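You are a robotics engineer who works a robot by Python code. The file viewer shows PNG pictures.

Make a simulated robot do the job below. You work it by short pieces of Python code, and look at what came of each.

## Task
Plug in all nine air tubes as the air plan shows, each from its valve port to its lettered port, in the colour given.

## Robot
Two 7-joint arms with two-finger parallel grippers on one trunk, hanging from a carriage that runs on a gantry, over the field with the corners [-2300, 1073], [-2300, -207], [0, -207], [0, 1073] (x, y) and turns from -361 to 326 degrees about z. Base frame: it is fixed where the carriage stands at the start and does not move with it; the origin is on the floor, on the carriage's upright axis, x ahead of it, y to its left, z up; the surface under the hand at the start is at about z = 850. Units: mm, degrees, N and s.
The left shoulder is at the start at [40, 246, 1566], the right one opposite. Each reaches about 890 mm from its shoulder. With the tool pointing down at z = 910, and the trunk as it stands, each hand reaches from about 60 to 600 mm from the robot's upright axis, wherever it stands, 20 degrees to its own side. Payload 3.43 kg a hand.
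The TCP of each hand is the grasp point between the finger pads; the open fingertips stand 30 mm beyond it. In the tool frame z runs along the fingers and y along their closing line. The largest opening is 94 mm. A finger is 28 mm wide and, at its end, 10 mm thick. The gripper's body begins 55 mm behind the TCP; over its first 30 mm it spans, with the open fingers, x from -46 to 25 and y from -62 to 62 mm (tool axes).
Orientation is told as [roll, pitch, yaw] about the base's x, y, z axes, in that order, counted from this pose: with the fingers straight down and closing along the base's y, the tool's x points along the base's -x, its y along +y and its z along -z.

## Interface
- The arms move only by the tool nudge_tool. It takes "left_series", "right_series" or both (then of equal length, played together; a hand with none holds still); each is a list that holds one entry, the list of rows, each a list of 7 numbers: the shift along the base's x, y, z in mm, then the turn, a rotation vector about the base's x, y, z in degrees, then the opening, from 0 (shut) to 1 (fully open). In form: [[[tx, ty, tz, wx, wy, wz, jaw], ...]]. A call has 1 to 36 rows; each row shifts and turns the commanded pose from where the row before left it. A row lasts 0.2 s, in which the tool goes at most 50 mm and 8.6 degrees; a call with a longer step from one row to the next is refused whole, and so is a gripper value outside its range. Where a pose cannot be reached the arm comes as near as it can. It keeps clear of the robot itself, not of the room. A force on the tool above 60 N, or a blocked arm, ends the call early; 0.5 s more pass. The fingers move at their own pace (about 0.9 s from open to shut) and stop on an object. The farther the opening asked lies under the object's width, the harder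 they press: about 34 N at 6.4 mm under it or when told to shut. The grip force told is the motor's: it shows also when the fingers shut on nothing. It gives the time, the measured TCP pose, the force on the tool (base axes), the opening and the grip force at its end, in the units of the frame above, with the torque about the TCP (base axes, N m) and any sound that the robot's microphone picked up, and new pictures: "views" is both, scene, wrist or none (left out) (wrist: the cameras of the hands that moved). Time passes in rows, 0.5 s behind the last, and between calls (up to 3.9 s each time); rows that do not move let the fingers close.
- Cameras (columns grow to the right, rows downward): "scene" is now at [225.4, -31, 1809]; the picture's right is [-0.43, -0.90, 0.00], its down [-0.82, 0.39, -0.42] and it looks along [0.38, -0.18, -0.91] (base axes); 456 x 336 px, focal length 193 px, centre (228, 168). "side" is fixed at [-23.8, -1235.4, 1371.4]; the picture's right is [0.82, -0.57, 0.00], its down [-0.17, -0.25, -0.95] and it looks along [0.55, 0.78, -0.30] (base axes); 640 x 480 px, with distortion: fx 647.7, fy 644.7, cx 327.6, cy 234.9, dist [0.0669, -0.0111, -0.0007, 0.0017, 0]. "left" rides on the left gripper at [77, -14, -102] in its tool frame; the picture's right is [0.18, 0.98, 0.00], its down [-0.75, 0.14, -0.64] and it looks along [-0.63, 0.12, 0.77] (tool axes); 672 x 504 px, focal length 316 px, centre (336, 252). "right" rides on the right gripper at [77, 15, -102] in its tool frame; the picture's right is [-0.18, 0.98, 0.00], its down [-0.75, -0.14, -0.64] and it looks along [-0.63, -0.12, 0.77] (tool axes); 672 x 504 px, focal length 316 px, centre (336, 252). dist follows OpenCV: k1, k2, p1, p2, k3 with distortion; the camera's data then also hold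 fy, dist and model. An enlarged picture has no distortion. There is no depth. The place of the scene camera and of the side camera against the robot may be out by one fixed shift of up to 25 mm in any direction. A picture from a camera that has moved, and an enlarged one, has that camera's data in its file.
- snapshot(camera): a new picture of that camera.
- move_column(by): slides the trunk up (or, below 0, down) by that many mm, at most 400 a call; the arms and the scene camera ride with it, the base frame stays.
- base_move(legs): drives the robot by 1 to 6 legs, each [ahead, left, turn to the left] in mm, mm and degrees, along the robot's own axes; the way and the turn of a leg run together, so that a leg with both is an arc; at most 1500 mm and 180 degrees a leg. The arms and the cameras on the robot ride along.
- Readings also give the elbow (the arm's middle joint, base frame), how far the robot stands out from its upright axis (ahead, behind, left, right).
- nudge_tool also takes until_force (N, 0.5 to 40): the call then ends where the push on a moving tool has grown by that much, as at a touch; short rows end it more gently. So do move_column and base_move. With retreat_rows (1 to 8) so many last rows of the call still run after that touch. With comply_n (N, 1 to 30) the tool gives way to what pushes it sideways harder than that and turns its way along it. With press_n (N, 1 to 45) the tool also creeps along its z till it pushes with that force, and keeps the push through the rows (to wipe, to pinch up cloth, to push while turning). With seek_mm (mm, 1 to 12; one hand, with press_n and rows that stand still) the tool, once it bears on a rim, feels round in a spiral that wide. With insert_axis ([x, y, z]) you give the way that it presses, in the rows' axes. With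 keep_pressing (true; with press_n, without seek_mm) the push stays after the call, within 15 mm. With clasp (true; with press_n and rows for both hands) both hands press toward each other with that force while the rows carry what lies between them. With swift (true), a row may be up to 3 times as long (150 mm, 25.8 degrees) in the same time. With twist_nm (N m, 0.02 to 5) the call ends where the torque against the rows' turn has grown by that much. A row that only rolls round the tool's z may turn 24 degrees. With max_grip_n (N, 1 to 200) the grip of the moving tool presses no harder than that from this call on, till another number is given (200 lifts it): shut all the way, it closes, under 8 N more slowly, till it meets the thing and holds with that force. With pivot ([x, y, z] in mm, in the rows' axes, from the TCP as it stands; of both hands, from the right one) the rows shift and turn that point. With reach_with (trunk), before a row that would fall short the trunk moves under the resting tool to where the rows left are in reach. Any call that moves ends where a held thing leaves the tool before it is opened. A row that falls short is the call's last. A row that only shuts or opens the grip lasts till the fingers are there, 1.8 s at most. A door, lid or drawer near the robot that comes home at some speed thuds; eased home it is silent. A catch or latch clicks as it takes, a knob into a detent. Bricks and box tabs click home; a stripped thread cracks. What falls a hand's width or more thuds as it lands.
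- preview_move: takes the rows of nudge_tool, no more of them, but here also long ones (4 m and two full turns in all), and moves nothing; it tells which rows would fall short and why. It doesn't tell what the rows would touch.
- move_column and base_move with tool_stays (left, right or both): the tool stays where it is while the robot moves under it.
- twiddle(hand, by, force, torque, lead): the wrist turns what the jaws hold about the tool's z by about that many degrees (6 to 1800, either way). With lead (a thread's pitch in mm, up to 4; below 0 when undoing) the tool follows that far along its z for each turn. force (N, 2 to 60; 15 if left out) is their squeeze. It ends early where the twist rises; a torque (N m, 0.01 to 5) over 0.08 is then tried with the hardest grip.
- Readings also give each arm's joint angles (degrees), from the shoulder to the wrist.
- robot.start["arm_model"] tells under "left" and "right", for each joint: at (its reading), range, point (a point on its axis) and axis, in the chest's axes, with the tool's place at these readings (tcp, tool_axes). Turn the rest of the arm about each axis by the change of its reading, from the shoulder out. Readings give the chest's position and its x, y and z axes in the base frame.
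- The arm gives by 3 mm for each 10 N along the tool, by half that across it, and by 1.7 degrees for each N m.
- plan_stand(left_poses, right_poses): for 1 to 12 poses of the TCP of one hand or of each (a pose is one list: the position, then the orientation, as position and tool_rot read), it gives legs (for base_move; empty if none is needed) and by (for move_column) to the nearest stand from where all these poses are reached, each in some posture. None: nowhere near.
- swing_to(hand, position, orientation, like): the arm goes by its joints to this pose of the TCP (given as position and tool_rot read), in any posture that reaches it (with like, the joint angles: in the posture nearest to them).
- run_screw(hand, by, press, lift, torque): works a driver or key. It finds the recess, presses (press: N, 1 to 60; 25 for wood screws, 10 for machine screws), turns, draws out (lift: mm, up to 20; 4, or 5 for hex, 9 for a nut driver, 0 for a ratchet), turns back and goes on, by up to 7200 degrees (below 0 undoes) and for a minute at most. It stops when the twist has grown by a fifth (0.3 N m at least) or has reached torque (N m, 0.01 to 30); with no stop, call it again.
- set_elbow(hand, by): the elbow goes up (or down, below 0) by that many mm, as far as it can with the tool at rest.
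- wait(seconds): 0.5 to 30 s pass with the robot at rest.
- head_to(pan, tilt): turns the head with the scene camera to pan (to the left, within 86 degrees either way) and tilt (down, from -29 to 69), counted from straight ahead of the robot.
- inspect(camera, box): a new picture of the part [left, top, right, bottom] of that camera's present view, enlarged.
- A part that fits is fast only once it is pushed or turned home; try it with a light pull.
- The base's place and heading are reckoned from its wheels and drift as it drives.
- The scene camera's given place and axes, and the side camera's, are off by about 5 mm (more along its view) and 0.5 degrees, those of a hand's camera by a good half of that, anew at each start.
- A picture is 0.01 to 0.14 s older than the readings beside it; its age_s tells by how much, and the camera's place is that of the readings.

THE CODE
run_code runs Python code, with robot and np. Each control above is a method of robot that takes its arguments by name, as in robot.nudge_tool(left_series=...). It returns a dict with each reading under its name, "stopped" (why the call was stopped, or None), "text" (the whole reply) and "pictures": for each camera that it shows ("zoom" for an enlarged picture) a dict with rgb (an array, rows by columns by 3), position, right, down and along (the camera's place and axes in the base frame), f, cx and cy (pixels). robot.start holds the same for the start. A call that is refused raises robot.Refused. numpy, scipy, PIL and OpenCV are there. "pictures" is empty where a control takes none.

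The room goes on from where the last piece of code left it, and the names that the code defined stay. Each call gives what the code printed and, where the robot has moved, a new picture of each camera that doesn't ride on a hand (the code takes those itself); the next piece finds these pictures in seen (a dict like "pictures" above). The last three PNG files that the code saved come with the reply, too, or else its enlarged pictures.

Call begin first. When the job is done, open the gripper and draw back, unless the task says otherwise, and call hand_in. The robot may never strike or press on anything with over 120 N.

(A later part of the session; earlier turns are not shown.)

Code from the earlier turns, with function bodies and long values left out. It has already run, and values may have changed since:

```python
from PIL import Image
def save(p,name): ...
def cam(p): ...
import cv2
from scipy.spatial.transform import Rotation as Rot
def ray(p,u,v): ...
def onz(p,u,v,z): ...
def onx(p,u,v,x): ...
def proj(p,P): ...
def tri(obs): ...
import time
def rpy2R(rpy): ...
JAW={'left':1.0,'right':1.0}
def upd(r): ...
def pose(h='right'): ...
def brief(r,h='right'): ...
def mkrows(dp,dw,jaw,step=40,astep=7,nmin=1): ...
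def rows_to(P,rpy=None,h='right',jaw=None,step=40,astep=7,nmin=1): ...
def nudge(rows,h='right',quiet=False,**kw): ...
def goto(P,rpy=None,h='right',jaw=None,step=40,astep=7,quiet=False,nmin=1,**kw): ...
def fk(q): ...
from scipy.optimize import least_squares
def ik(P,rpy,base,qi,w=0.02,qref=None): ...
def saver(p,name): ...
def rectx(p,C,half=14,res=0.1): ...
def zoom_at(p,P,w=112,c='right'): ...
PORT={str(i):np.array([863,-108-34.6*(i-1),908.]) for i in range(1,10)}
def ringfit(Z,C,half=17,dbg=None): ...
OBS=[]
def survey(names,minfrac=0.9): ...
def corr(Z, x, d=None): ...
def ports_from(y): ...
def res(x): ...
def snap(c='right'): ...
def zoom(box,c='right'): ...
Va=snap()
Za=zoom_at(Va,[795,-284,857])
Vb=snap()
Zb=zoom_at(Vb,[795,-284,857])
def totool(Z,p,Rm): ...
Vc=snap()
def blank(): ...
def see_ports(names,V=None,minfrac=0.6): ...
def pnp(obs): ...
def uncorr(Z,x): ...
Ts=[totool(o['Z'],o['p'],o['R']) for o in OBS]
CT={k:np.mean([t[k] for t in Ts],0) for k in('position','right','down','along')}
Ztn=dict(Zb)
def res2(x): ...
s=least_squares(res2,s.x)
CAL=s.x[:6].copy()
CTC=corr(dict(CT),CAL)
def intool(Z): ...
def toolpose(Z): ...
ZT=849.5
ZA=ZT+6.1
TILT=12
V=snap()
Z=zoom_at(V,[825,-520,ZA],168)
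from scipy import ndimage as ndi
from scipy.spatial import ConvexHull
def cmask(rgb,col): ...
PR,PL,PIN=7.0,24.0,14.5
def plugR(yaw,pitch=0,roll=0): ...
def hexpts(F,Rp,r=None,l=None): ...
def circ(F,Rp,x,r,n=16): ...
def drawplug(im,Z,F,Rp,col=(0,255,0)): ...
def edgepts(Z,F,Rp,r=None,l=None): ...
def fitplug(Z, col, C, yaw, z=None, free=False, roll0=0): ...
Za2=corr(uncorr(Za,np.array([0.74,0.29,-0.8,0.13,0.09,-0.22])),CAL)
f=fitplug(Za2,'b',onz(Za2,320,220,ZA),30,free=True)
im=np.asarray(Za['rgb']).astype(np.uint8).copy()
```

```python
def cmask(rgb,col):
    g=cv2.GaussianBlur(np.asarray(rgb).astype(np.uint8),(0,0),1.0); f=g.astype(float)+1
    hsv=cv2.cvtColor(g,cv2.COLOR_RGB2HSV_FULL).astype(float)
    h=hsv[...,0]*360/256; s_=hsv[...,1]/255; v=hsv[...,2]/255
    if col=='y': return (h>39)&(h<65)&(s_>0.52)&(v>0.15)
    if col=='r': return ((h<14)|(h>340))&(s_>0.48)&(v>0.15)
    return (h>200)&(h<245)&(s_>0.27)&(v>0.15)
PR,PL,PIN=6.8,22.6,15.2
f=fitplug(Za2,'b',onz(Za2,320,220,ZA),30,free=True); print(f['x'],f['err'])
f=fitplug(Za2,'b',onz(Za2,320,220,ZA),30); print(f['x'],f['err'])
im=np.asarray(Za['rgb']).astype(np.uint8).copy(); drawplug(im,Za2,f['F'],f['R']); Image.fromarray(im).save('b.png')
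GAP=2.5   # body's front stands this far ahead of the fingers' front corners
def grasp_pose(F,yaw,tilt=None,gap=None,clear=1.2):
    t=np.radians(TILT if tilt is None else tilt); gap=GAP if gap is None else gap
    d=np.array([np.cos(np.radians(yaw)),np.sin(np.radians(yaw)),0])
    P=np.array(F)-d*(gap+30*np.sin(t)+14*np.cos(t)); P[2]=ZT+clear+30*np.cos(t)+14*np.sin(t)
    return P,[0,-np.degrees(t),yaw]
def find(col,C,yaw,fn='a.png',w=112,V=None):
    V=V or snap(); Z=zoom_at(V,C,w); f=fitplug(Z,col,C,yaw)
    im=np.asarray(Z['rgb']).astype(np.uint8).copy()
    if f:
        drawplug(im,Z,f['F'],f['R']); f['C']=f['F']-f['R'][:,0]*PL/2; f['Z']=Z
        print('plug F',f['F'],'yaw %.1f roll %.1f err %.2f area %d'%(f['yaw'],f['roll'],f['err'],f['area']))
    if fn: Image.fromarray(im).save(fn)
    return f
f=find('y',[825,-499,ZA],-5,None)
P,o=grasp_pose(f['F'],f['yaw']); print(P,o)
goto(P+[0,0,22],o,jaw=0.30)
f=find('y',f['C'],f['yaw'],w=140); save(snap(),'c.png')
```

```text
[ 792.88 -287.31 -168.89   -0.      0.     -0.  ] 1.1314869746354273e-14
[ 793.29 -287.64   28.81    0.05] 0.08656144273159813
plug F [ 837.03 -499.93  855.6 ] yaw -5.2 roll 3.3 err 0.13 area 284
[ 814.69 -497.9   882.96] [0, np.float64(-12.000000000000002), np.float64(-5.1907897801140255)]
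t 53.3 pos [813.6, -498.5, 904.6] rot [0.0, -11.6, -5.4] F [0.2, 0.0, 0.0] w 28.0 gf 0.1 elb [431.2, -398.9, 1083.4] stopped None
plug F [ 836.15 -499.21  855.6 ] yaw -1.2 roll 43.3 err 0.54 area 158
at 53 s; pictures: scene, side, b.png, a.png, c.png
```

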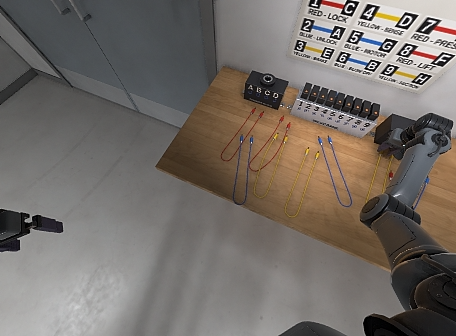

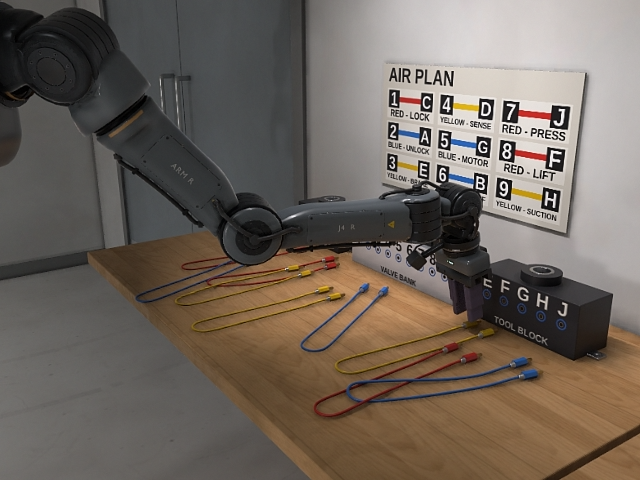

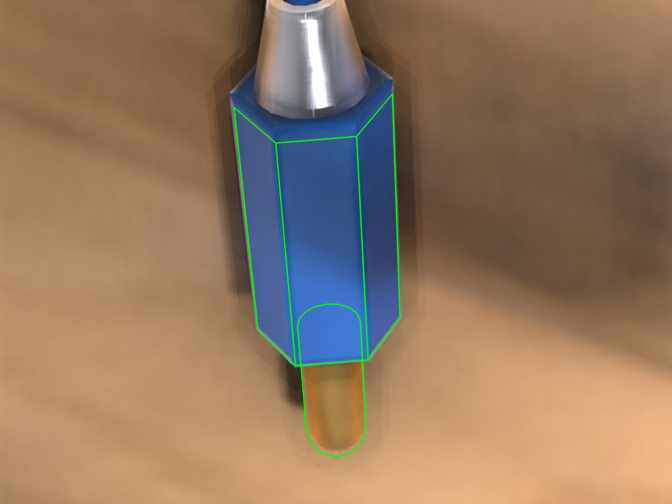

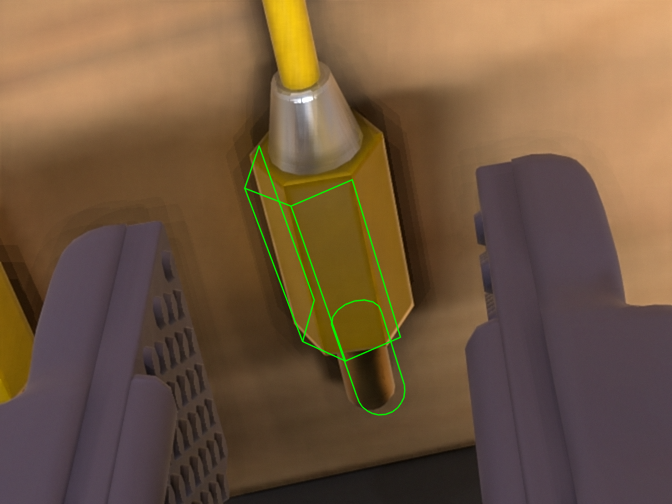

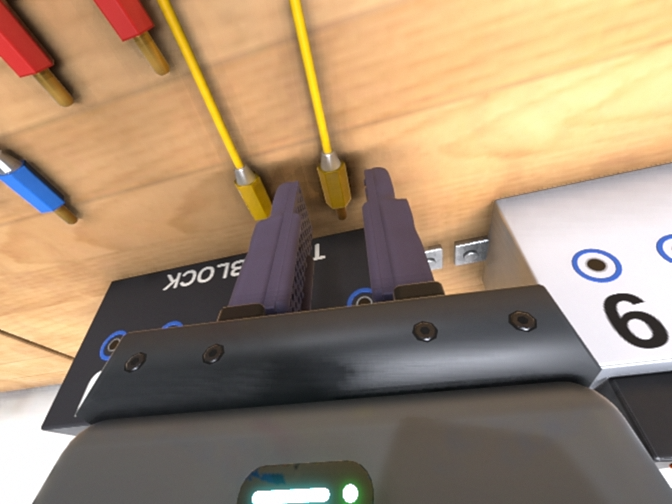

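```python
from scipy.optimize import minimize
def grads(rgb,sig):
    f=np.log(np.asarray(rgb).astype(np.float32)+12)
    f=cv2.GaussianBlur(f,(0,0),sig)
    return np.concatenate([cv2.Sobel(f,cv2.CV_32F,1,0)/8,cv2.Sobel(f,cv2.CV_32F,0,1)/8],2)*sig*2.5
def plug_edges(Z,F,Rp,r,l,pin,usepin=True):
    H=hexpts(F,Rp,r,l); cp=Z['position']; segs=[]
    vis=[]
    for i in range(6):
        a=np.radians(i*60+30); n=Rp@np.array([0,np.cos(a),np.sin(a)]); vis.append(n@(cp-H[i])>0)
    for i in range(6):
        if vis[i] or vis[i-1]: segs.append((H[i],H[i+6],14))
        if vis[i]: segs.append((H[i],H[(i+1)%6],7)); segs.append((H[i+6],H[(i+1)%6+6],4))
    P=[];T=[]
    for a,b,n in segs:
        t=np.linspace(0.1,0.9,n)[:,None]; P.append(a*(1-t)+b*t); T.append(np.repeat([(b-a)/np.linalg.norm(b-a)],n,0))
    if usepin:
        ax=Rp[:,0]; c=F+ax*(pin-3); v=(c-cp)/np.linalg.norm(c-cp); sd=np.cross(v,ax); sd/=np.linalg.norm(sd); fw=np.cross(sd,v); fw*=np.sign(fw@ax)
        for sg in(1,-1):
            for x in(0,1,2,3): P.append([c-ax*x+sg*3*sd]); T.append([ax])
        for a in np.radians([-66,-44,-22,0,22,44,66]):
            P.append([c+3*(np.cos(a)*fw+np.sin(a)*sd)]); T.append([-np.sin(a)*fw+np.cos(a)*sd])
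    P=np.vstack(P);T=np.vstack(T); uv=proj(Z,P); d=proj(Z,P+0.1*T)-uv; d/=np.linalg.norm(d,axis=1)[:,None]
    return uv,np.stack([-d[:,1],d[:,0]],1)
def escore(G,uv,n):
    u=(uv[:,0]-0.5).astype(np.float32)[None];v=(uv[:,1]-0.5).astype(np.float32)[None]
    gx=cv2.remap(G[0],u,v,cv2.INTER_LINEAR)[0]; gy=cv2.remap(G[1],u,v,cv2.INTER_LINEAR)[0]
    a=np.linalg.norm(gx*n[:,:1]+gy*n[:,1:],axis=1); b=np.linalg.norm(-gx*n[:,1:]+gy*n[:,:1],axis=1)
    e=np.maximum(a-b,0); return np.mean(e/(e+0.15))
def mkG(rgb,sig):
    g=grads(rgb,sig); return np.ascontiguousarray(g[...,:3]),np.ascontiguousarray(g[...,3:])
def efit(Z,F,yaw,span=3,yspan=6,free=False,roll=0,pitch=0):
    sc=Z['f']/((np.array(F)-Z['position'])@Z['along']); z=F[2]
    G1=mkG(Z['rgb'],max(1.2,0.35*sc)); G2=mkG(Z['rgb'],max(1.0,0.12*sc))
    C=np.array(F)-plugR(yaw,pitch)[:,0]*PL/2
    def sco(x,G):
        Rp=plugR(x[2],pitch,roll); r,l,pin=(x[3:6] if len(x)>3 else (PR,PL,PIN))
        return -escore(G,*plug_edges(Z,np.array([x[0],x[1],C[2]])+Rp[:,0]*l/2,Rp,r,l,pin))
    cand=[]
    for ya in np.arange(-yspan,yspan+.1,3):
        Rp=plugR(yaw+ya,pitch,roll); uv,n=plug_edges(Z,C+Rp[:,0]*PL/2,Rp,PR,PL,PIN); u0=proj(Z,C)
        for dx in np.arange(-span,span+.1,0.75):
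            for dy in np.arange(-span,span+.1,0.5):
                cand.append((-escore(G1,uv+proj(Z,C+[dx,dy,0])-u0,n),C[0]+dx,C[1]+dy,yaw+ya))
    cand.sort(); best=None
    for c in cand[:4]:
        x=np.array(c[1:]+((PR,PL,PIN) if free else ()))
        for G in (G1,G2):
            st=np.diag([.4,.3,1.5]+([.2,.5,.5] if free else []))
            so=minimize(sco,x,args=(G,),method='Nelder-Mead',options=dict(initial_simplex=np.vstack([x,x+st]),xatol=0.02,fatol=1e-4)); x=so.x
        if best is None or so.fun<best[0]: best=(so.fun,x)
    e,x=best; Rp=plugR(x[2],pitch,roll); C=np.array([x[0],x[1],C[2]])
    return dict(F=C+Rp[:,0]*PL/2,C=C,yaw=x[2],R=Rp,score=-e,x=x,Z=Z)
PR,PL,PIN=6.9,23.8,14.4
Zs=f['Z']
t0=time.time()
for Zx,F,ya in ((Za2,np.array([803.5,-282,ZA]),29),(Z,np.array([837,-500,ZA]),-5),(Z,np.array([832.6,-544,ZA]),-6),(Zs,np.array([837,-500,ZA]),-5)):
    g=efit(Zx,F,ya,free=True); print(g['x'],g['score'])
print(time.time()-t0)
g=efit(Zs,np.array([837,-500,ZA]),-5); print(g['F'],g['yaw'],g['score'])
im=np.asarray(Zs['rgb']).astype(np.uint8).copy(); drawplug(im,Zs,g['F'],g['R']); Image.fromarray(im).save('a.png')
```

```text
[ 792.87 -287.87   28.84    7.05   23.52   14.27] 0.6628521638740565
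[ 824.8  -498.55   -6.32    6.79   24.17   14.4 ] 0.7285639868711795
[ 820.35 -542.97   -5.81    6.83   23.87   14.46] 0.7174946487870104
[ 823.72 -498.14   -5.78    7.09   23.38   14.8 ] 0.8031645054360059
10.932337284088135
[ 835.82 -499.38  855.6 ] -5.721609956451354 0.7392497569448104
at 53 s; pictures: a.png
```

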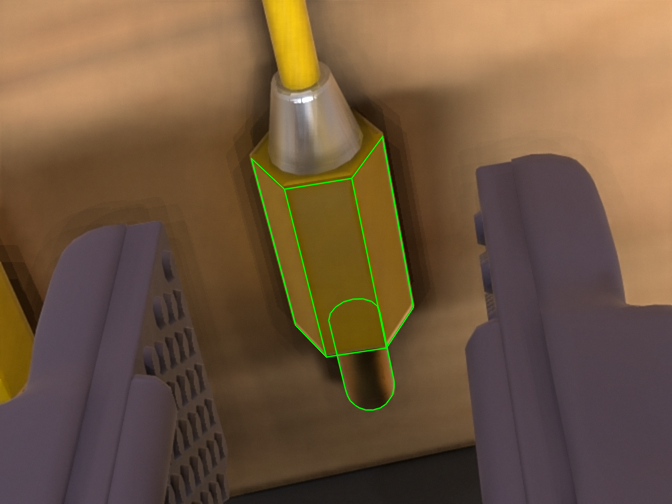

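```python
PR,PL,PIN=6.95,23.8,14.4
def show(Z,g,fn):
    im=np.asarray(Z['rgb']).astype(np.uint8).copy()
    if g: drawplug(im,Z,g['F'],g['R'])
    Image.fromarray(im).save(fn)
def refine(F,yaw,w=140,span=3,yspan=6,fn=None,**kw):
    V=snap(); Z=zoom_at(V,np.array(F)-plugR(yaw)[:,0]*8,w); g=efit(Z,np.array(F,float),yaw,span,yspan,**kw)
    print('refined F',g['F'],'yaw %.1f score %.2f'%(g['yaw'],g['score']))
    if fn: show(Z,g,fn)
    return g
P,o=grasp_pose(g['F'],g['yaw'])
r=goto(P,o,step=5,until_force=4)
g=refine(g['F'],g['yaw'],fn='a.png')
P,o=grasp_pose(g['F'],g['yaw']); print('want',P,'is',pose()[0])
```

```text
t 54.7 pos [816.0, -497.2, 883.5] rot [-0.1, -12.2, -5.7] F [-0.1, 0.0, -0.2] w 28.0 gf 0.1 elb [427.1, -397.0, 1085.6] stopped None
refined F [ 835.63 -499.32  855.6 ] yaw -5.7 score 0.79
want [ 813.31 -497.1   882.96] is [ 816.  -497.2  883.5]
at 55 s; pictures: scene, side, a.png
```

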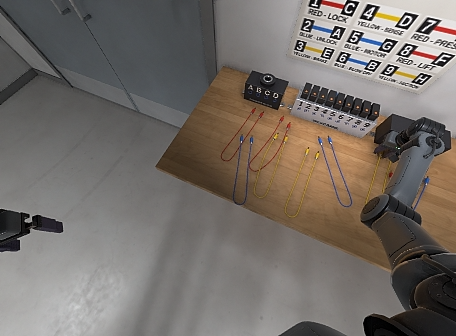

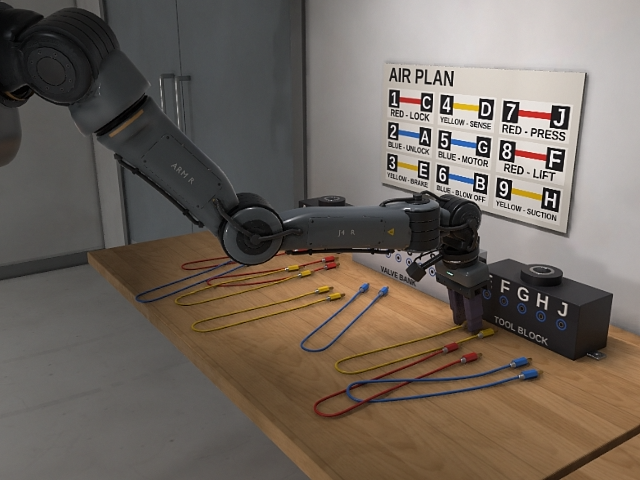

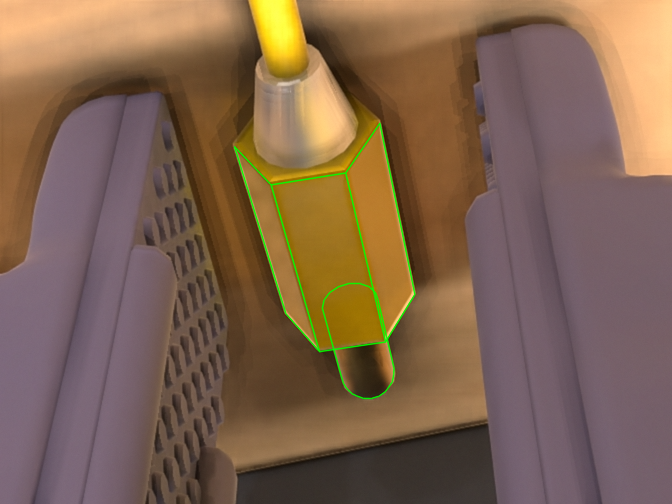

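```python
def relerr(g):
    p,Rm=toolpose(g['Z']); P,o=grasp_pose(g['F'],g['yaw']); return P-p
def center(g,tol=0.9,n=3,fn=None):
    for i in range(n):
        d=relerr(g); print('  off',d)
        if np.hypot(d[0],d[1]*0.7)<tol: break
        nudge([[d[0],d[1],0,0,0,0,JAW['right']]],quiet=True)
        g=refine(g['F'],g['yaw'],span=2.3,yspan=3,fn=fn)
    return g
g=center(g)
p,Rm=toolpose(g['Z']); Ft=Rm.T@(g['F']-p); At=Rm.T@g['R'][:,0]; print('in tool',Ft,At)
r=nudge([[0,0,0,0,0,0,0]])
Z1=zoom([268,135,408,240]); save(Z1,'a.png')
r=nudge([[0,0,5,0,0,0,0]]*2+[[-10,0,20,0,0,0,0]]*2)
Z2=zoom([268,135,408,240]); save(Z2,'b.png')
```

```text
off [-2.39 -1.58  0.44]
refined F [ 835.77 -500.08  855.6 ] yaw -5.8 score 0.80
  off [-2.62 -0.7   1.08]
refined F [ 838.  -499.8  855.6] yaw -5.7 score 0.75
  off [3.25 0.53 0.22]
refined F [ 836.23 -500.14  855.6 ] yaw -5.7 score 0.79
in tool [-15.26   0.06  30.65] [-0.98  0.    0.21]
t 57.0 pos [814.6, -498.8, 881.7] rot [0.0, -12.2, -5.7] F [0.1, -0.1, -0.2] w 12.7 gf 34.1 elb [428.0, -396.5, 1083.3] stopped None
t 58.3 pos [794.3, -495.9, 933.5] rot [0.0, -12.1, -5.7] F [0.1, 0.4, 0.4] w 12.7 gf 34.2 elb [414.4, -386.0, 1071.2] stopped None
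at 58 s; pictures: scene, side, a.png, b.png
```

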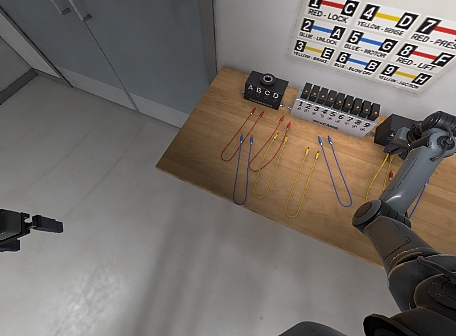

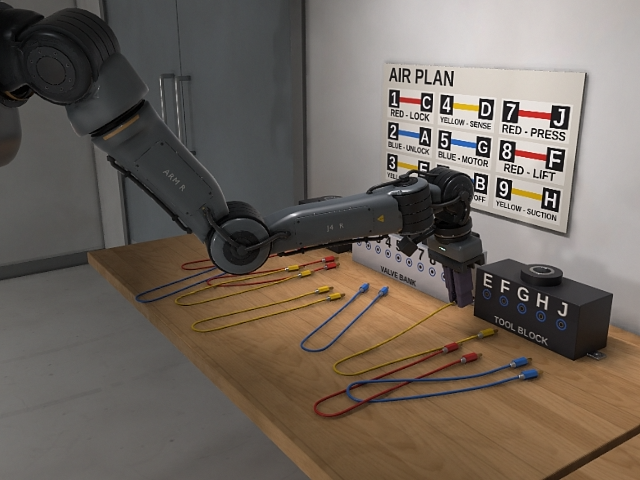

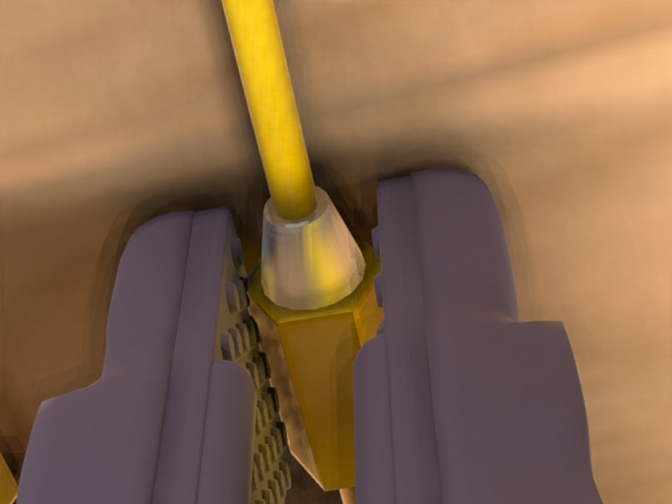

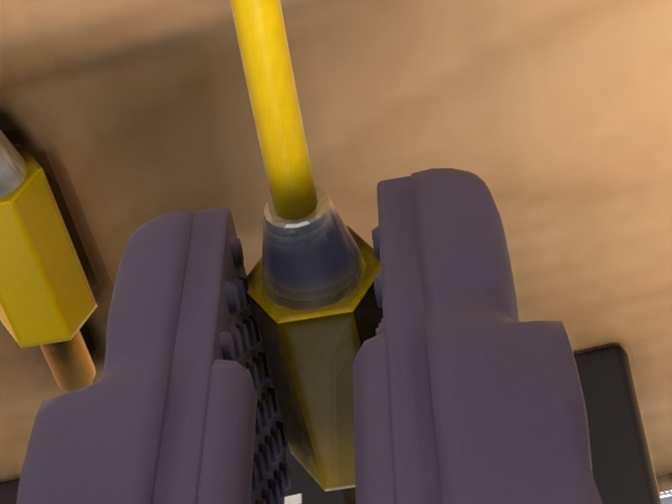

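```python
HOLD=dict(Ft=Ft,At=At)
def port_pose(n,stand):
    # tool pose with the pin's tip 'stand' mm before the face of port n, plug along +x
    At=HOLD['At']; tilt=np.degrees(np.arctan2(At[2],-At[0]))
    o=[0,-tilt,0]; Rm=rpy2R(o)
    return PORT[n]-np.array([stand+PIN,0,0])-Rm@HOLD['Ft'],o
def near_ports(n,k=6): return sorted(PORT,key=lambda m:np.linalg.norm(PORT[m]-PORT[n]))[:k]
def pnp(obs,prior=1.5):
    s=least_squares(lambda d:np.r_[np.concatenate([(proj(Z,PORT[n]+d)-uv)/(1.0/f[1]**2) for n,(Z,uv,f) in obs.items()]),d/prior],np.zeros(3),loss='soft_l1')
    return s.x,np.std(s.fun[:-3])
def sight(n,fn=None,k=7):
    V=snap(); ob=see_ports(near_ports(n,k),V,0.4)
    ob={m:o for m,o in ob.items() if abs(o[2][2]-8.1)<0.35 and np.linalg.norm(o[2][0]-PORT[m])<6}
    d,e=pnp(ob) if ob else (np.zeros(3),0)
    p,Rm=toolpose(V); F=p+Rm@HOLD['Ft']; A=Rm@HOLD['At']; tip=F+A*PIN
    err=PORT[n]+d-tip
    print('  rings',{m:round(o[2][1],2) for m,o in ob.items()},'shift',d,'e %.1f'%e,'port-tip',err,'axis',A)
    if fn:
        Z=zoom([268,175,408,280]); im=np.asarray(Z['rgb']).astype(np.uint8).copy()
        drawplug(im,Z,F,plugR(np.degrees(np.arctan2(A[1],A[0])),-np.degrees(np.arcsin(A[2]))))
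        for rr in(3.5,9):
            uv=proj(Z,circ(PORT[n]+d,np.eye(3),0,rr,32))-0.5; cv2.polylines(im,[np.round(uv*8).astype(np.int32)],True,(255,0,255),1,cv2.LINE_AA,3)
        Image.fromarray(im).save(fn)
    return err
P,o=port_pose('9',35); goto(P,o,step=25)
P,o=port_pose('9',6); goto(P,o,step=10)
e=sight('9','a.png'); save(snap(),'b.png')
S=zoom([410,240,490,300],'side'); save(S,'c.png')
```

```text
t 59.7 pos [795.1, -388.8, 930.2] rot [0.1, -12.4, 0.1] F [-1.7, -0.1, 0.0] w 12.7 gf 34.3 elb [401.3, -347.9, 1059.2] stopped None
t 61.0 pos [827.6, -385.8, 933.2] rot [0.0, -12.3, 0.0] F [0.0, 0.2, -0.9] w 12.7 gf 33.9 elb [431.8, -354.1, 1078.2] stopped None
  rings {'8': 0.97, '7': 1.0, '6': 1.0, 'E': 1.0, '5': 1.0, 'F': 1.0} shift [0.16 1.1  0.55] e 0.9 port-tip [ 3.17 -0.61 -1.22] axis [ 1. -0.  0.]
at 61 s; pictures: scene, side, a.png, b.png, c.png
```

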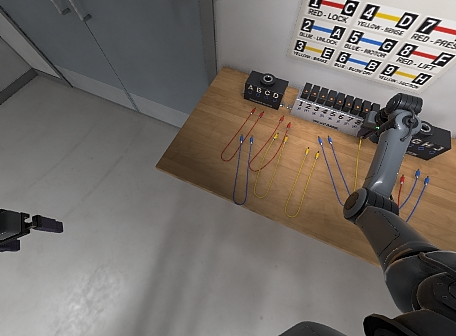

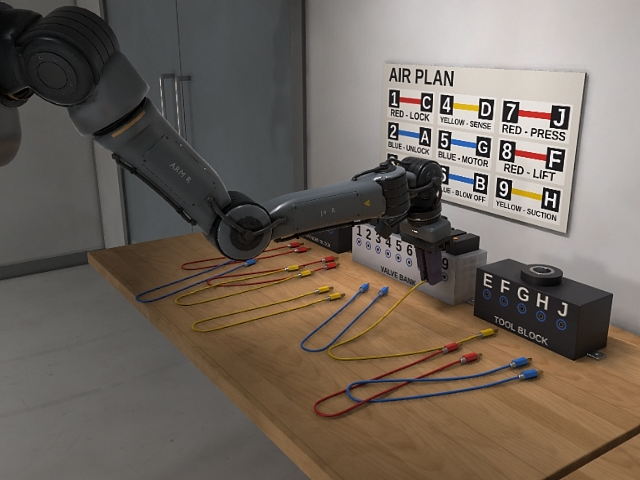

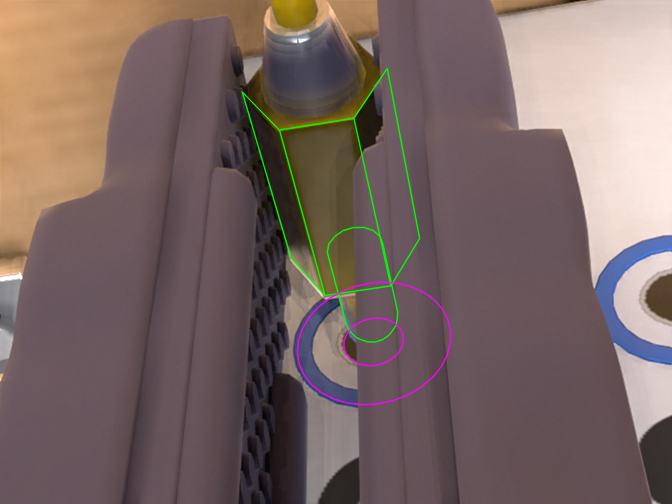

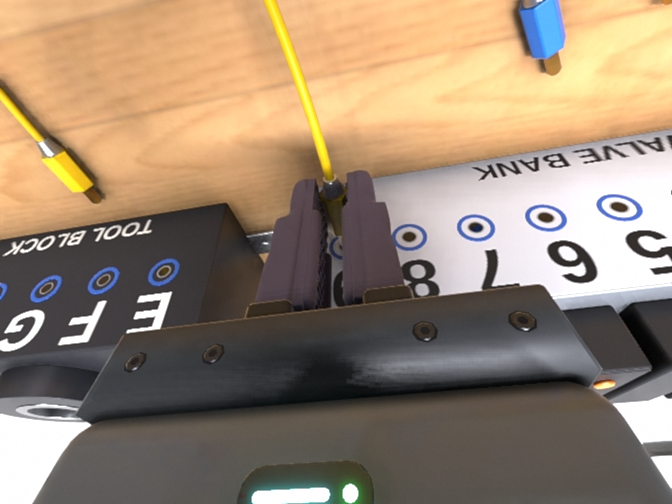

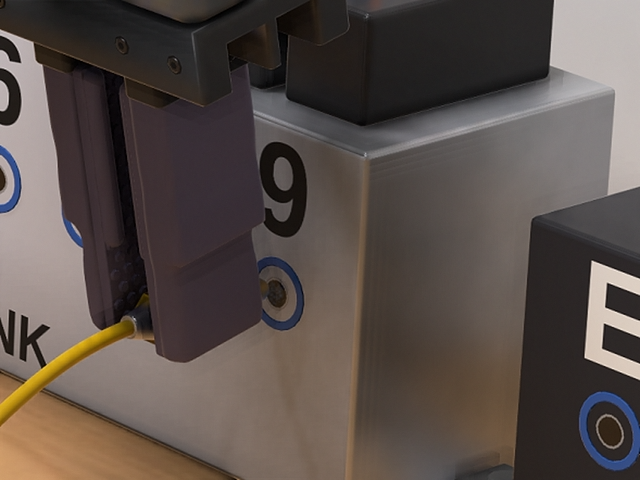

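```python
def extra(r):
    return [l for l in r['text'].split('\n') if not any(l.startswith(k) for k in('time_s','left_','right_','trunk','robot x','stands','chest','head pan'))]
nudge([[1,e[1],e[2],0,0,0,0]],until_force=8)
for i in range(8):
    r=nudge([[1,0,0,0,0,0,0]]*2,until_force=10,quiet=True); print(i,r['right_position'],r['right_contact_force'],r['right_wrist_torque'],extra(r))
    if r['stopped'] or r['right_contact_force'][0]<-12: break
e=sight('9','a.png'); S=zoom([410,240,490,300],'side'); save(S,'c.png')
```

```text
t 61.6 pos [827.8, -387.1, 932.2] rot [0.0, -12.3, 0.0] F [0.5, 0.2, 0.8] w 12.7 gf 33.8 elb [431.0, -353.9, 1082.1] stopped None
0 [829.8, -387.5, 931.8] [0.1, -0.5, -0.7] [-0.01, -0.03, -0.01] ["right joints allow a turn about the tool's z of: [330.0, -270.0]"]
1 [834.3, -387.2, 930.9] [-0.3, 0.0, -0.4] [0.02, -0.03, -0.02] ["right joints allow a turn about the tool's z of: [330.0, -270.0]"]
2 [834.1, -387.7, 930.6] [-0.6, 0.0, -0.9] [-0.03, 0.03, -0.02] ["right joints allow a turn about the tool's z of: [330.0, -270.0]"]
3 [835.2, -386.9, 932.2] [-1.4, -0.2, -0.8] [0.01, 0.07, 0.0] ["right joints allow a turn about the tool's z of: [330.0, -270.0]"]
4 [838.1, -388.5, 931.1] [-5.2, 0.7, -0.7] [-0.04, 0.13, -0.03] ["right joints allow a turn about the tool's z of: [330.0, -270.0]"]
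5 [839.8, -386.4, 930.4] [-3.0, -0.5, -0.9] [-0.03, 0.12, -0.04] ["right joints allow a turn about the tool's z of: [330.0, -260.0]"]
6 [840.3, -386.5, 930.3] [-5.1, 1.2, 0.2] [-0.04, 0.15, -0.02] ["right joints allow a turn about the tool's z of: [330.0, -260.0]"]
7 [841.6, -387.5, 932.3] [-7.7, 0.2, 0.7] [0.0, 0.15, 0.04] ["right joints allow a turn about the tool's z of: [330.0, -260.0]"]
  rings {'8': 1.0, '7': 1.0, '6': 1.0, 'E': 1.0, '5': 1.0, 'F': 1.0} shift [-0.36  0.48 -0.02] e 0.4 port-tip [-9.73  0.14  0.95] axis [ 1.   -0.   -0.01]
at 67 s; pictures: scene, side, a.png, c.png
```

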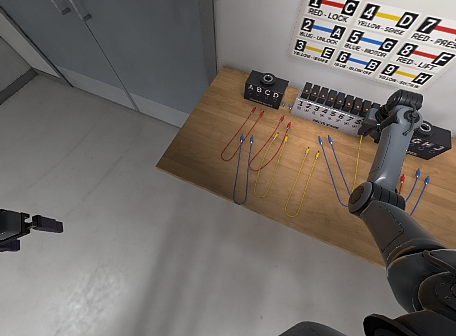

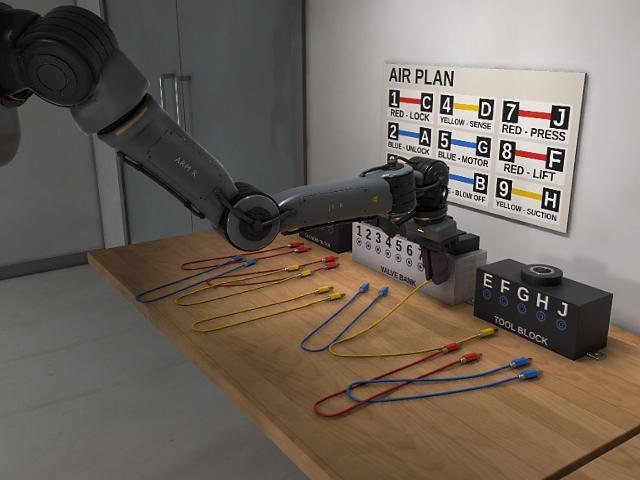

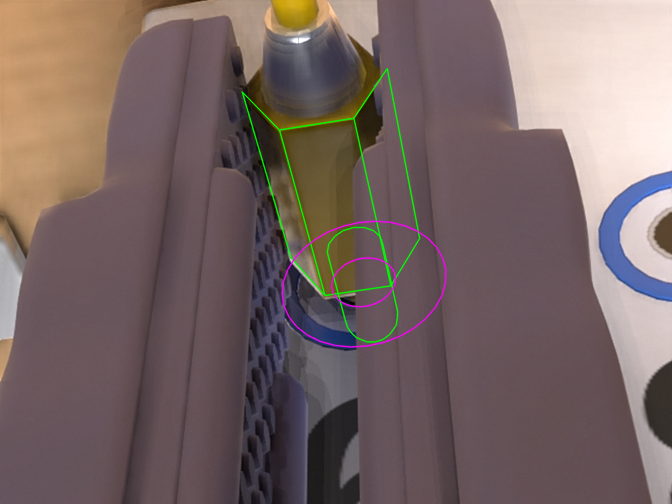

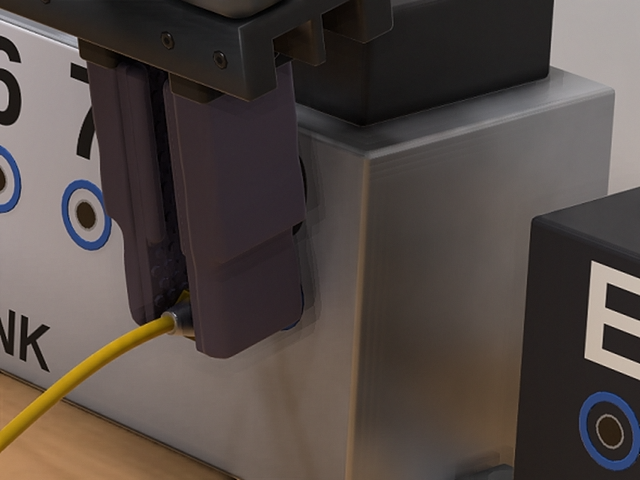

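```python
def extra(r):
    return [l for l in r['text'].split('\n') if not any(l.startswith(k) for k in('time_s','left_','right_','right joints','trunk','robot x','stands','chest','head pan'))]
for i in range(7):
    r=nudge([[0.75,0,0,0,0,0,0]]*2,until_force=14,quiet=True); print(i,r['right_position'],r['right_contact_force'],r['right_wrist_torque'],extra(r))
    e=sight('9')
    if r['stopped'] or r['right_contact_force'][0]<-20: break
e=sight('9','a.png')
```

```text
0 [841.4, -386.6, 931.6] [-10.4, 0.8, 1.6] [0.03, 0.23, 0.02] []
  rings {'8': 1.0, '7': 1.0, '6': 1.0, 'E': 1.0, '5': 1.0, 'F': 1.0} shift [0.83 0.28 0.3 ] e 2.2 port-tip [-10.37   0.16   1.09] axis [ 1.   -0.   -0.01]
1 [844.0, -387.4, 931.4] [-10.2, 1.7, 1.2] [0.01, 0.2, 0.03] []
  rings {'8': 1.0, '7': 1.0, '6': 1.0, 'E': 1.0, '5': 1.0, 'F': 1.0} shift [-0.12  0.69  0.12] e 2.2 port-tip [-12.49   0.06   1.15] axis [ 1.   -0.   -0.02]
2 [846.6, -386.1, 931.5] [-10.9, 0.6, 3.8] [0.02, 0.17, 0.02] ['heard: snap']
  rings {'8': 1.0, '7': 1.0, '6': 1.0, 'E': 1.0, 'F': 1.0} shift [0.31 0.28 0.62] e 1.7 port-tip [-14.87   0.1    1.09] axis [ 1.   -0.   -0.01]
3 [846.7, -386.1, 931.5] [-15.9, 2.0, 8.8] [0.06, 0.17, 0.03] []
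  rings {'8': 1.0, '7': 1.0, '6': 1.0, 'E': 1.0, 'F': 1.0} shift [0.36 0.3  0.63] e 1.8 port-tip [-14.9    0.11   1.16] axis [ 1.   -0.   -0.01]
4 [846.8, -386.1, 931.5] [-16.0, 1.3, 6.6] [0.02, 0.16, 0.06] []
  rings {'8': 1.0, '7': 1.0, '6': 1.0, 'E': 1.0, '5': 1.0, 'F': 1.0} shift [-1.76  0.42  0.03] e 0.7 port-tip [-14.97   0.06   1.14] axis [ 1.    0.   -0.02]
5 [847.0, -386.0, 931.5] [-19.9, -0.2, 6.4] [-0.04, 0.32, 0.01] []
  rings {'8': 1.0, '7': 1.0, '6': 1.0, 'E': 1.0, 'F': 1.0} shift [-0.25 -0.24  0.45] e 1.4 port-tip [-15.01   0.08   1.46] axis [ 1.   -0.   -0.02]
6 [846.7, -385.4, 930.8] [-23.4, 0.1, 6.8] [-0.01, 0.44, -0.01] []
  rings {'8': 1.0, '7': 1.0, '6': 1.0, 'E': 1.0, 'F': 1.0} shift [ 0.78 -0.53  1.13] e 0.3 port-tip [-15.25   0.02   1.7 ] axis [ 1.   -0.   -0.02]
  rings {'8': 1.0, '7': 1.0, '6': 1.0, 'E': 1.0, 'F': 1.0} shift [ 0.78 -0.53  1.13] e 0.3 port-tip [-15.25   0.02   1.7 ] axis [ 1.   -0.   -0.02]
at 72 s; pictures: scene, side, a.png
```

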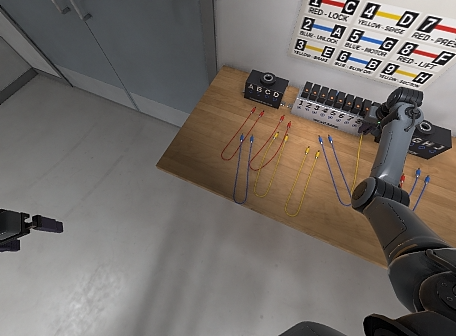

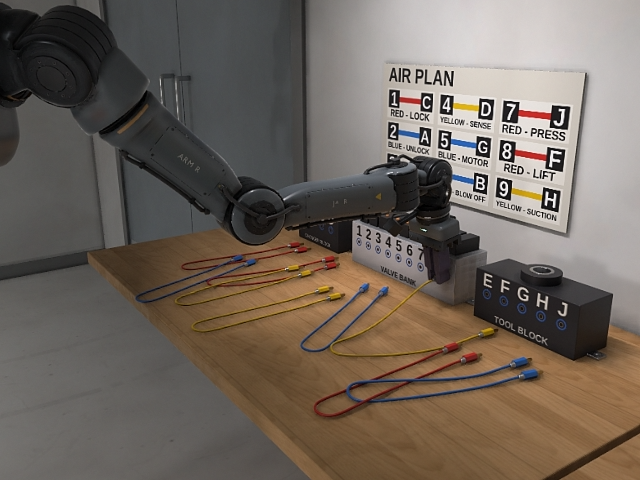

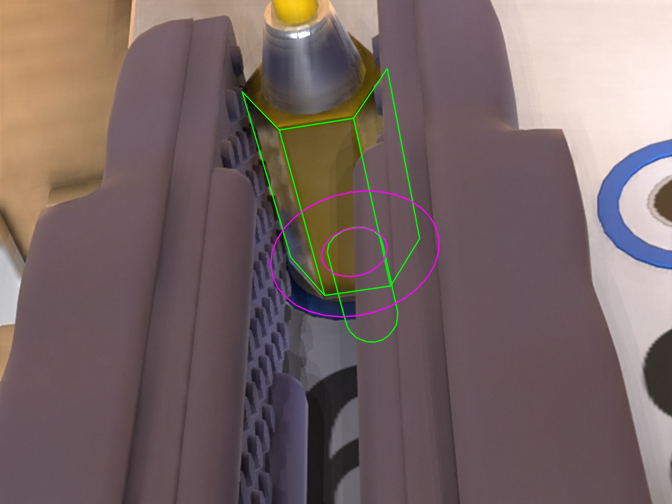

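```python
def force(h='right'):
    r=upd(robot.wait(seconds=0.5)); return np.array(r[h+'_contact_force'])
for i in range(10):
    r=nudge([[-1.5,0,0,0,0,0,0]],quiet=True); F=force(); print(i,r['right_position'],F,extra(r))
    if F[0]>3: break
e=sight('9')
r=nudge([[1,0,0,0,0,0,0]],quiet=True)
r=nudge([[0,0,0,0,0,0,0.23]])
r=nudge([[-3,0,10,0,0,0,0.23]]*4)
r=nudge([[-15,0,5,0,0,0,0.6]]*2)
V=snap(); save(V,'a.png'); S=zoom([410,240,490,300],'side'); save(S,'c.png')
```

```text
0 [846.7, -385.4, 930.7] [-20.5  -1.6   6. ] []
1 [846.6, -385.4, 930.6] [-15.2   1.5   3.9] []
2 [846.5, -385.4, 930.5] [-11.1  -0.4   3.9] []
3 [846.4, -385.4, 930.4] [-7.1  0.1  0.9] []
4 [846.3, -385.4, 930.4] [-3.4  0.4 -0.1] []
5 [846.2, -385.4, 930.3] [ 1.3  0.4 -2.2] []
6 [846.4, -387.3, 930.6] [ 4.3  1.9 -4.1] []
  rings {'8': 1.0, '7': 1.0, '6': 1.0, 'E': 1.0, 'F': 1.0} shift [0.59 0.45 0.23] e 1.2 port-tip [-15.16   0.04   1.55] axis [ 1. -0. -0.]
t 79.7 pos [846.6, -388.1, 931.9] rot [0.0, -11.9, 0.0] F [0.2, 0.2, -0.3] w 21.5 gf 0.0 elb [449.5, -355.8, 1093.5] stopped None
t 81.0 pos [835.2, -386.7, 972.7] rot [0.0, -11.9, 0.0] F [0.0, -0.3, -0.4] w 21.5 gf 0.1 elb [443.1, -352.5, 1087.6] stopped None
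t 81.9 pos [802.5, -386.1, 982.6] rot [0.0, -11.9, 0.0] F [-0.2, -1.0, -0.1] w 56.6 gf 0.1 elb [419.6, -343.8, 1068.7] stopped None
at 82 s; pictures: scene, side, a.png, c.png
```

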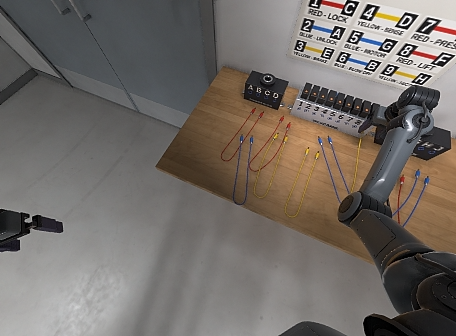

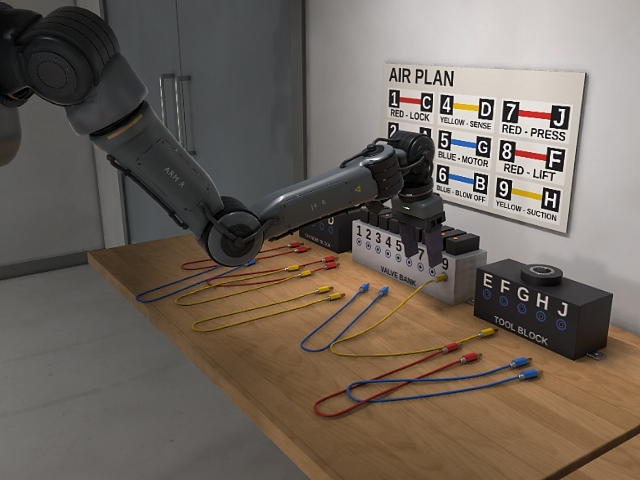

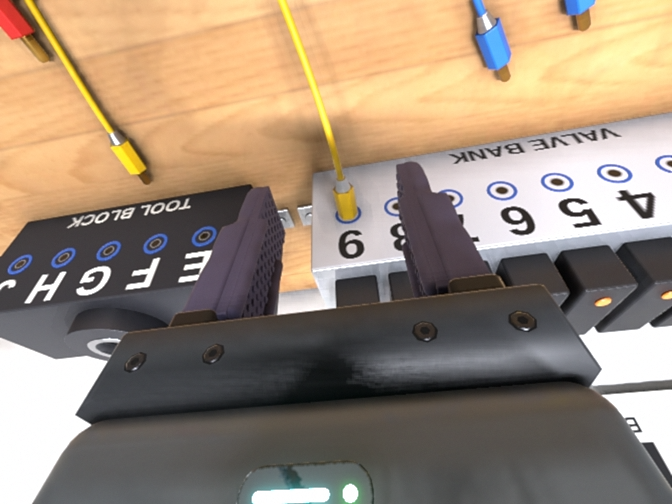

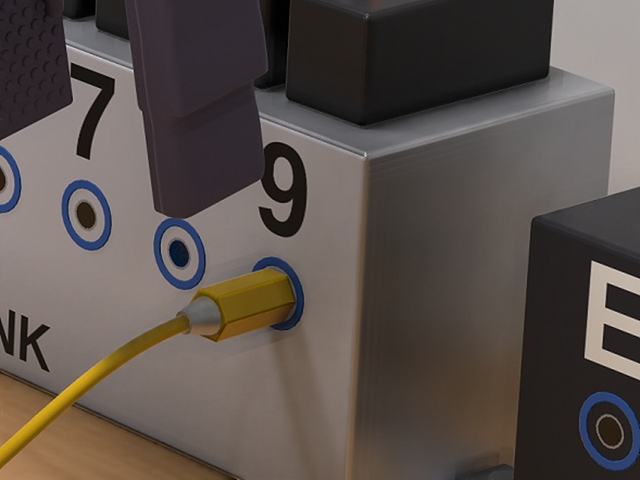

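```python
GAP=3.5; ZB=1.0; SAFE=975; DONE={'9':'y'}
def dirv(yaw): return np.array([np.cos(np.radians(yaw)),np.sin(np.radians(yaw)),0])
def travel(P,o,jaw=None,z=None,step=35):
    z=SAFE if z is None else z
    p,Rm=pose(); jaw=JAW['right'] if jaw is None else jaw; rows=[]
    zt=max(z,P[2]); up=max(0,zt-p[2])
    if up>3: rows+=mkrows([0,0,up],[0,0,0],JAW['right'],20); p=p+[0,0,up]
    dw=Rot.from_matrix(rpy2R(o)@Rm.T).as_rotvec(degrees=True)
    mid=np.array([P[0],P[1],zt]); rows+=mkrows(mid-p,dw,jaw,step,6)
    if zt-P[2]>1: rows+=mkrows(np.array(P)-mid,[0,0,0],jaw,15)
    t=robot.preview_move(right_series=[rows[:36]])['text']
    if 'every row' not in t: print('PREVIEW',t); raise RuntimeError('not in reach')
    r=nudge(rows,quiet=True)
    if r['stopped'] or extra(r): print('travel:',extra(r)); brief(r)
    if r['stopped']: raise RuntimeError('stopped')
    return r
def hover(col,C,yaw,h=65,back=10):
    C=np.array([C[0],C[1],ZA],float)
    P,o=grasp_pose(C+dirv(yaw)*12,yaw)
    travel(P+[0,0,h]-dirv(yaw)*back,o,jaw=0.6)
    V=snap(); f=find(col,C,yaw,None,w=168,V=V)
    g=refine(f['F'],f['yaw'],w=140,span=3,yspan=9); g['col']=col
    im=np.asarray(V['rgb']).astype(np.uint8).copy(); footprint(im,V,g); Image.fromarray(im).save('a.png'); show(g['Z'],g,'b.png')
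    return g
def footprint(im,V,g,w=28):
    P,o=grasp_pose(g['F'],g['yaw']); Rm=rpy2R(o)
    for sg in(1,-1):
        q=np.array([P+Rm@np.array([x,sg*y,30]) for x,y in((14,w/2),(-14,w/2),(-14,w/2+10),(14,w/2+10))])
        cv2.polylines(im,[np.round((proj(V,q)-.5)*8).astype(np.int32)],True,(0,255,0),1,cv2.LINE_AA,3)
def grab(g,jaw=0.30):
    P,o=grasp_pose(g['F'],g['yaw'])
    r=goto(P+[0,0,18],o,jaw=jaw,step=12,nmin=4,until_force=5,quiet=True)
    if r['stopped']: brief(r); raise RuntimeError('touch on the way down')
    g=refine(g['F'],g['yaw'],span=3.8,yspan=3)
    P,o=grasp_pose(g['F'],g['yaw']); p,_=toolpose(g['Z']); d=P-p
    dw=Rot.from_matrix(rpy2R(o)@pose()[1].T).as_rotvec(degrees=True)
    r=nudge(mkrows(d,dw,jaw,4),until_force=4,quiet=True)
    if r['stopped']: print('touch at',r['right_position'])
    for i in range(4):
        g=refine(g['F'],g['yaw'],span=3,yspan=3); d=relerr(g); dl=plugR(g['yaw']).T@d; print('  off',dl)
        if abs(dl[0])<1.6 and abs(dl[1])<2.2 and dl[2]>-1.6: break
        nudge([[d[0]*.8,d[1]*.8,min(0,d[2]*.7) if d[2]<-1.6 else 0,0,0,0,jaw]],quiet=True,until_force=4)
    show(g['Z'],g,'a.png')
    if g['score']<0.55 or abs(dl[0])>2.5 or dl[2]<-3: raise RuntimeError('not sure of the grasp')
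    p,Rm=toolpose(g['Z']); Ft=Rm.T@(g['F']-p); At=Rm.T@g['R'][:,0]; Ft[1]=0; At[1]=0; At/=np.linalg.norm(At)
    HOLD.update(Ft=Ft,At=At)
    r=nudge([[0,0,0,0,0,0,0]],quiet=True)
    r=nudge([[0,0,5,0,0,0,0]]*2+[[0,0,15,0,0,0,0]]*2,quiet=True); print('held: width',r['right_grip_width'],'Ft',Ft,extra(r))
    if not 10<r['right_grip_width']<14.5: raise RuntimeError('odd width')
    return inhand('b.png')
def inhand(fn=None):
    Z=zoom([268,160,408,265]); p,Rm=toolpose(Z); F=p+Rm@HOLD['Ft']; A=Rm@HOLD['At']
    if fn: show(Z,dict(F=F,R=plugR(np.degrees(np.arctan2(A[1],A[0])),-np.degrees(np.arcsin(A[2])))),fn)
def approach(n,z=None,fn='c.png'):
    P,o=port_pose(n,22); P[2]-=ZB
    travel(P+[0,0,8],o,z=z,step=25)
    P,o=port_pose(n,8); P[2]-=ZB; r=goto(P,o,step=6,quiet=True,until_force=6)
    if r['stopped']: brief(r); raise RuntimeError('touch')
    for i in range(3):
        e=sight(n,fn); e[2]-=ZB
        if np.hypot(e[1],e[2])<1.6: break
        nudge([[0,e[1]*.8,e[2]*.8,0,0,0,0]],quiet=True)
    return e
def push(n,e):
    heard=[]
    r=nudge([[1.5,e[1]*.7,e[2]*.7,0,0,0,0]]+mkrows([e[0]+3.5,0,0],[0,0,0],0,1.5),until_force=8,quiet=True); heard+=extra(r)
    e=sight(n); print('  first push',r['right_contact_force'],heard)
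    if e[0]>-2.5: raise RuntimeError('pin not in the hole')
    for k in range(3):
        r=nudge(mkrows([max(3,15+e[0]+5),0,0],[0,0,0],0,1.2),until_force=20,quiet=True); heard+=extra(r); e=sight(n)
        print('  push',r['right_contact_force'],extra(r))
        if any('snap' in h for h in heard) or r['stopped']: break
    return any('snap' in h for h in heard),e
def test_release(n,col,fn='c.png'):
    F=force()
    for i in range(8):
        if F[0]>3: break
        r=nudge([[-np.clip((4.5-F[0])/3.2,1,4),0,0,0,0,0,0]],quiet=True); F=force()
        if extra(r): print(extra(r))
    e=sight(n); print('  pull',F)
    if F[0]<=3 or e[0]>-13: raise RuntimeError('not fast')
    nudge([[1,0,0,0,0,0,0]],quiet=True); nudge([[0,0,0,0,0,0,0.23]],quiet=True)
    r=nudge([[-2,0,10,0,0,0,0.23]]*4+[[-15,0,5,0,0,0,0.5]]*2,quiet=True); DONE[n]=col; print('released',n,extra(r),r['stopped'])
    V=snap(); save(zoom_at(V,PORT[n]-[15,0,0],224),fn)
def plug(n,col,z=None):
    e=approach(n,z,'b.png'); ok,e=push(n,e)
    if not ok: sight(n,'c.png'); raise RuntimeError('no snap')
    test_release(n,col)
g=hover('r',[733,-547],-5)
```

```text
plug F [ 739.65 -545.61  855.6 ] yaw 0.4 roll 11.3 err 0.37 area 295
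refined F [ 739.31 -545.63  855.6 ] yaw 0.3 score 0.64
at 85 s; pictures: scene, side, a.png, b.png
```

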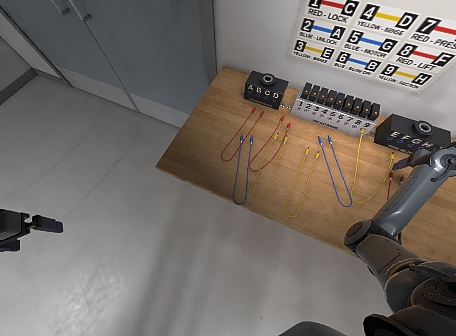

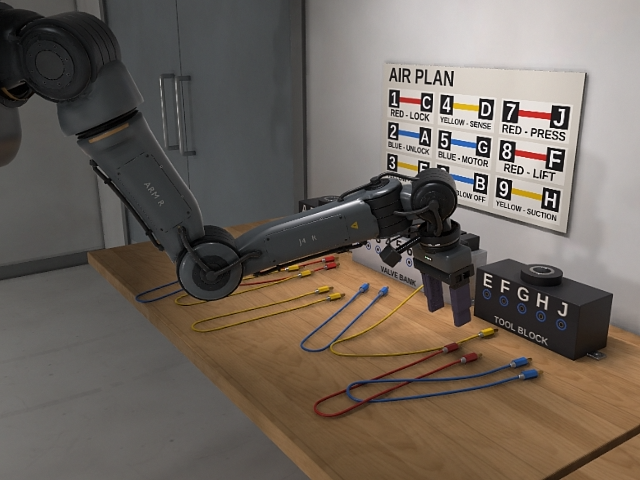

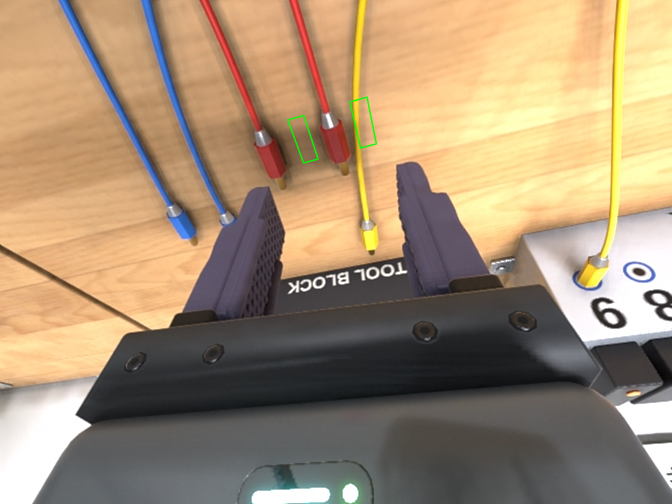

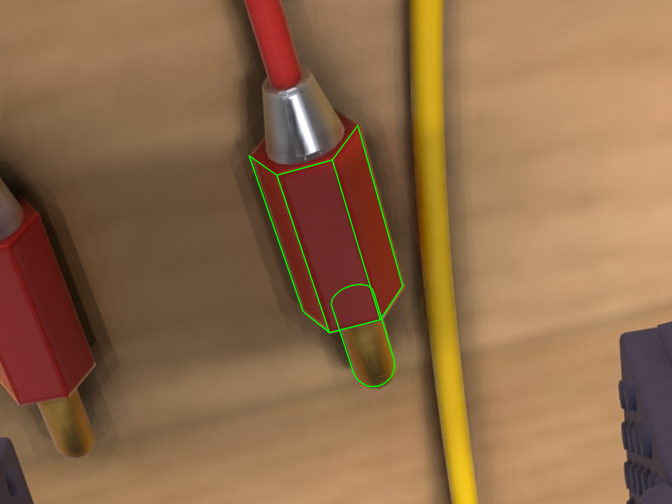

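```python
def place(Fxy,yaw,z=None):
    At=HOLD['At']; tilt=np.degrees(np.arctan2(At[2],-At[0])); o=[0,-tilt,yaw]
    P=np.array([Fxy[0],Fxy[1],ZA+0.8])-rpy2R(o)@HOLD['Ft']
    travel(P+[0,0,12],o,z=z,step=25)
    r=goto(P,o,step=4,until_force=4,quiet=True); 
    nudge([[0,0,0,0,0,0,0.26]],quiet=True); r=nudge([[0,0,10,0,0,0,0.26]]*2+[[0,0,25,0,0,0,0.26]]*2,quiet=True); print('placed',extra(r))
g=hover('y',[820,-543],-5)
grab(g)
```

```text
plug F [ 833.67 -543.76  855.6 ] yaw -5.1 roll 2.6 err 0.23 area 297
refined F [ 833.38 -543.47  855.6 ] yaw -5.2 score 0.68
refined F [ 831.9  -543.87  855.6 ] yaw -5.0 score 0.71
refined F [ 833.16 -544.5   855.6 ] yaw -5.0 score 0.71
  off [ 0.26 -0.18 -0.15]
held: width 12.6 Ft [-17.58   0.    31.76] []
at 93 s; pictures: scene, side, a.png, b.png
```

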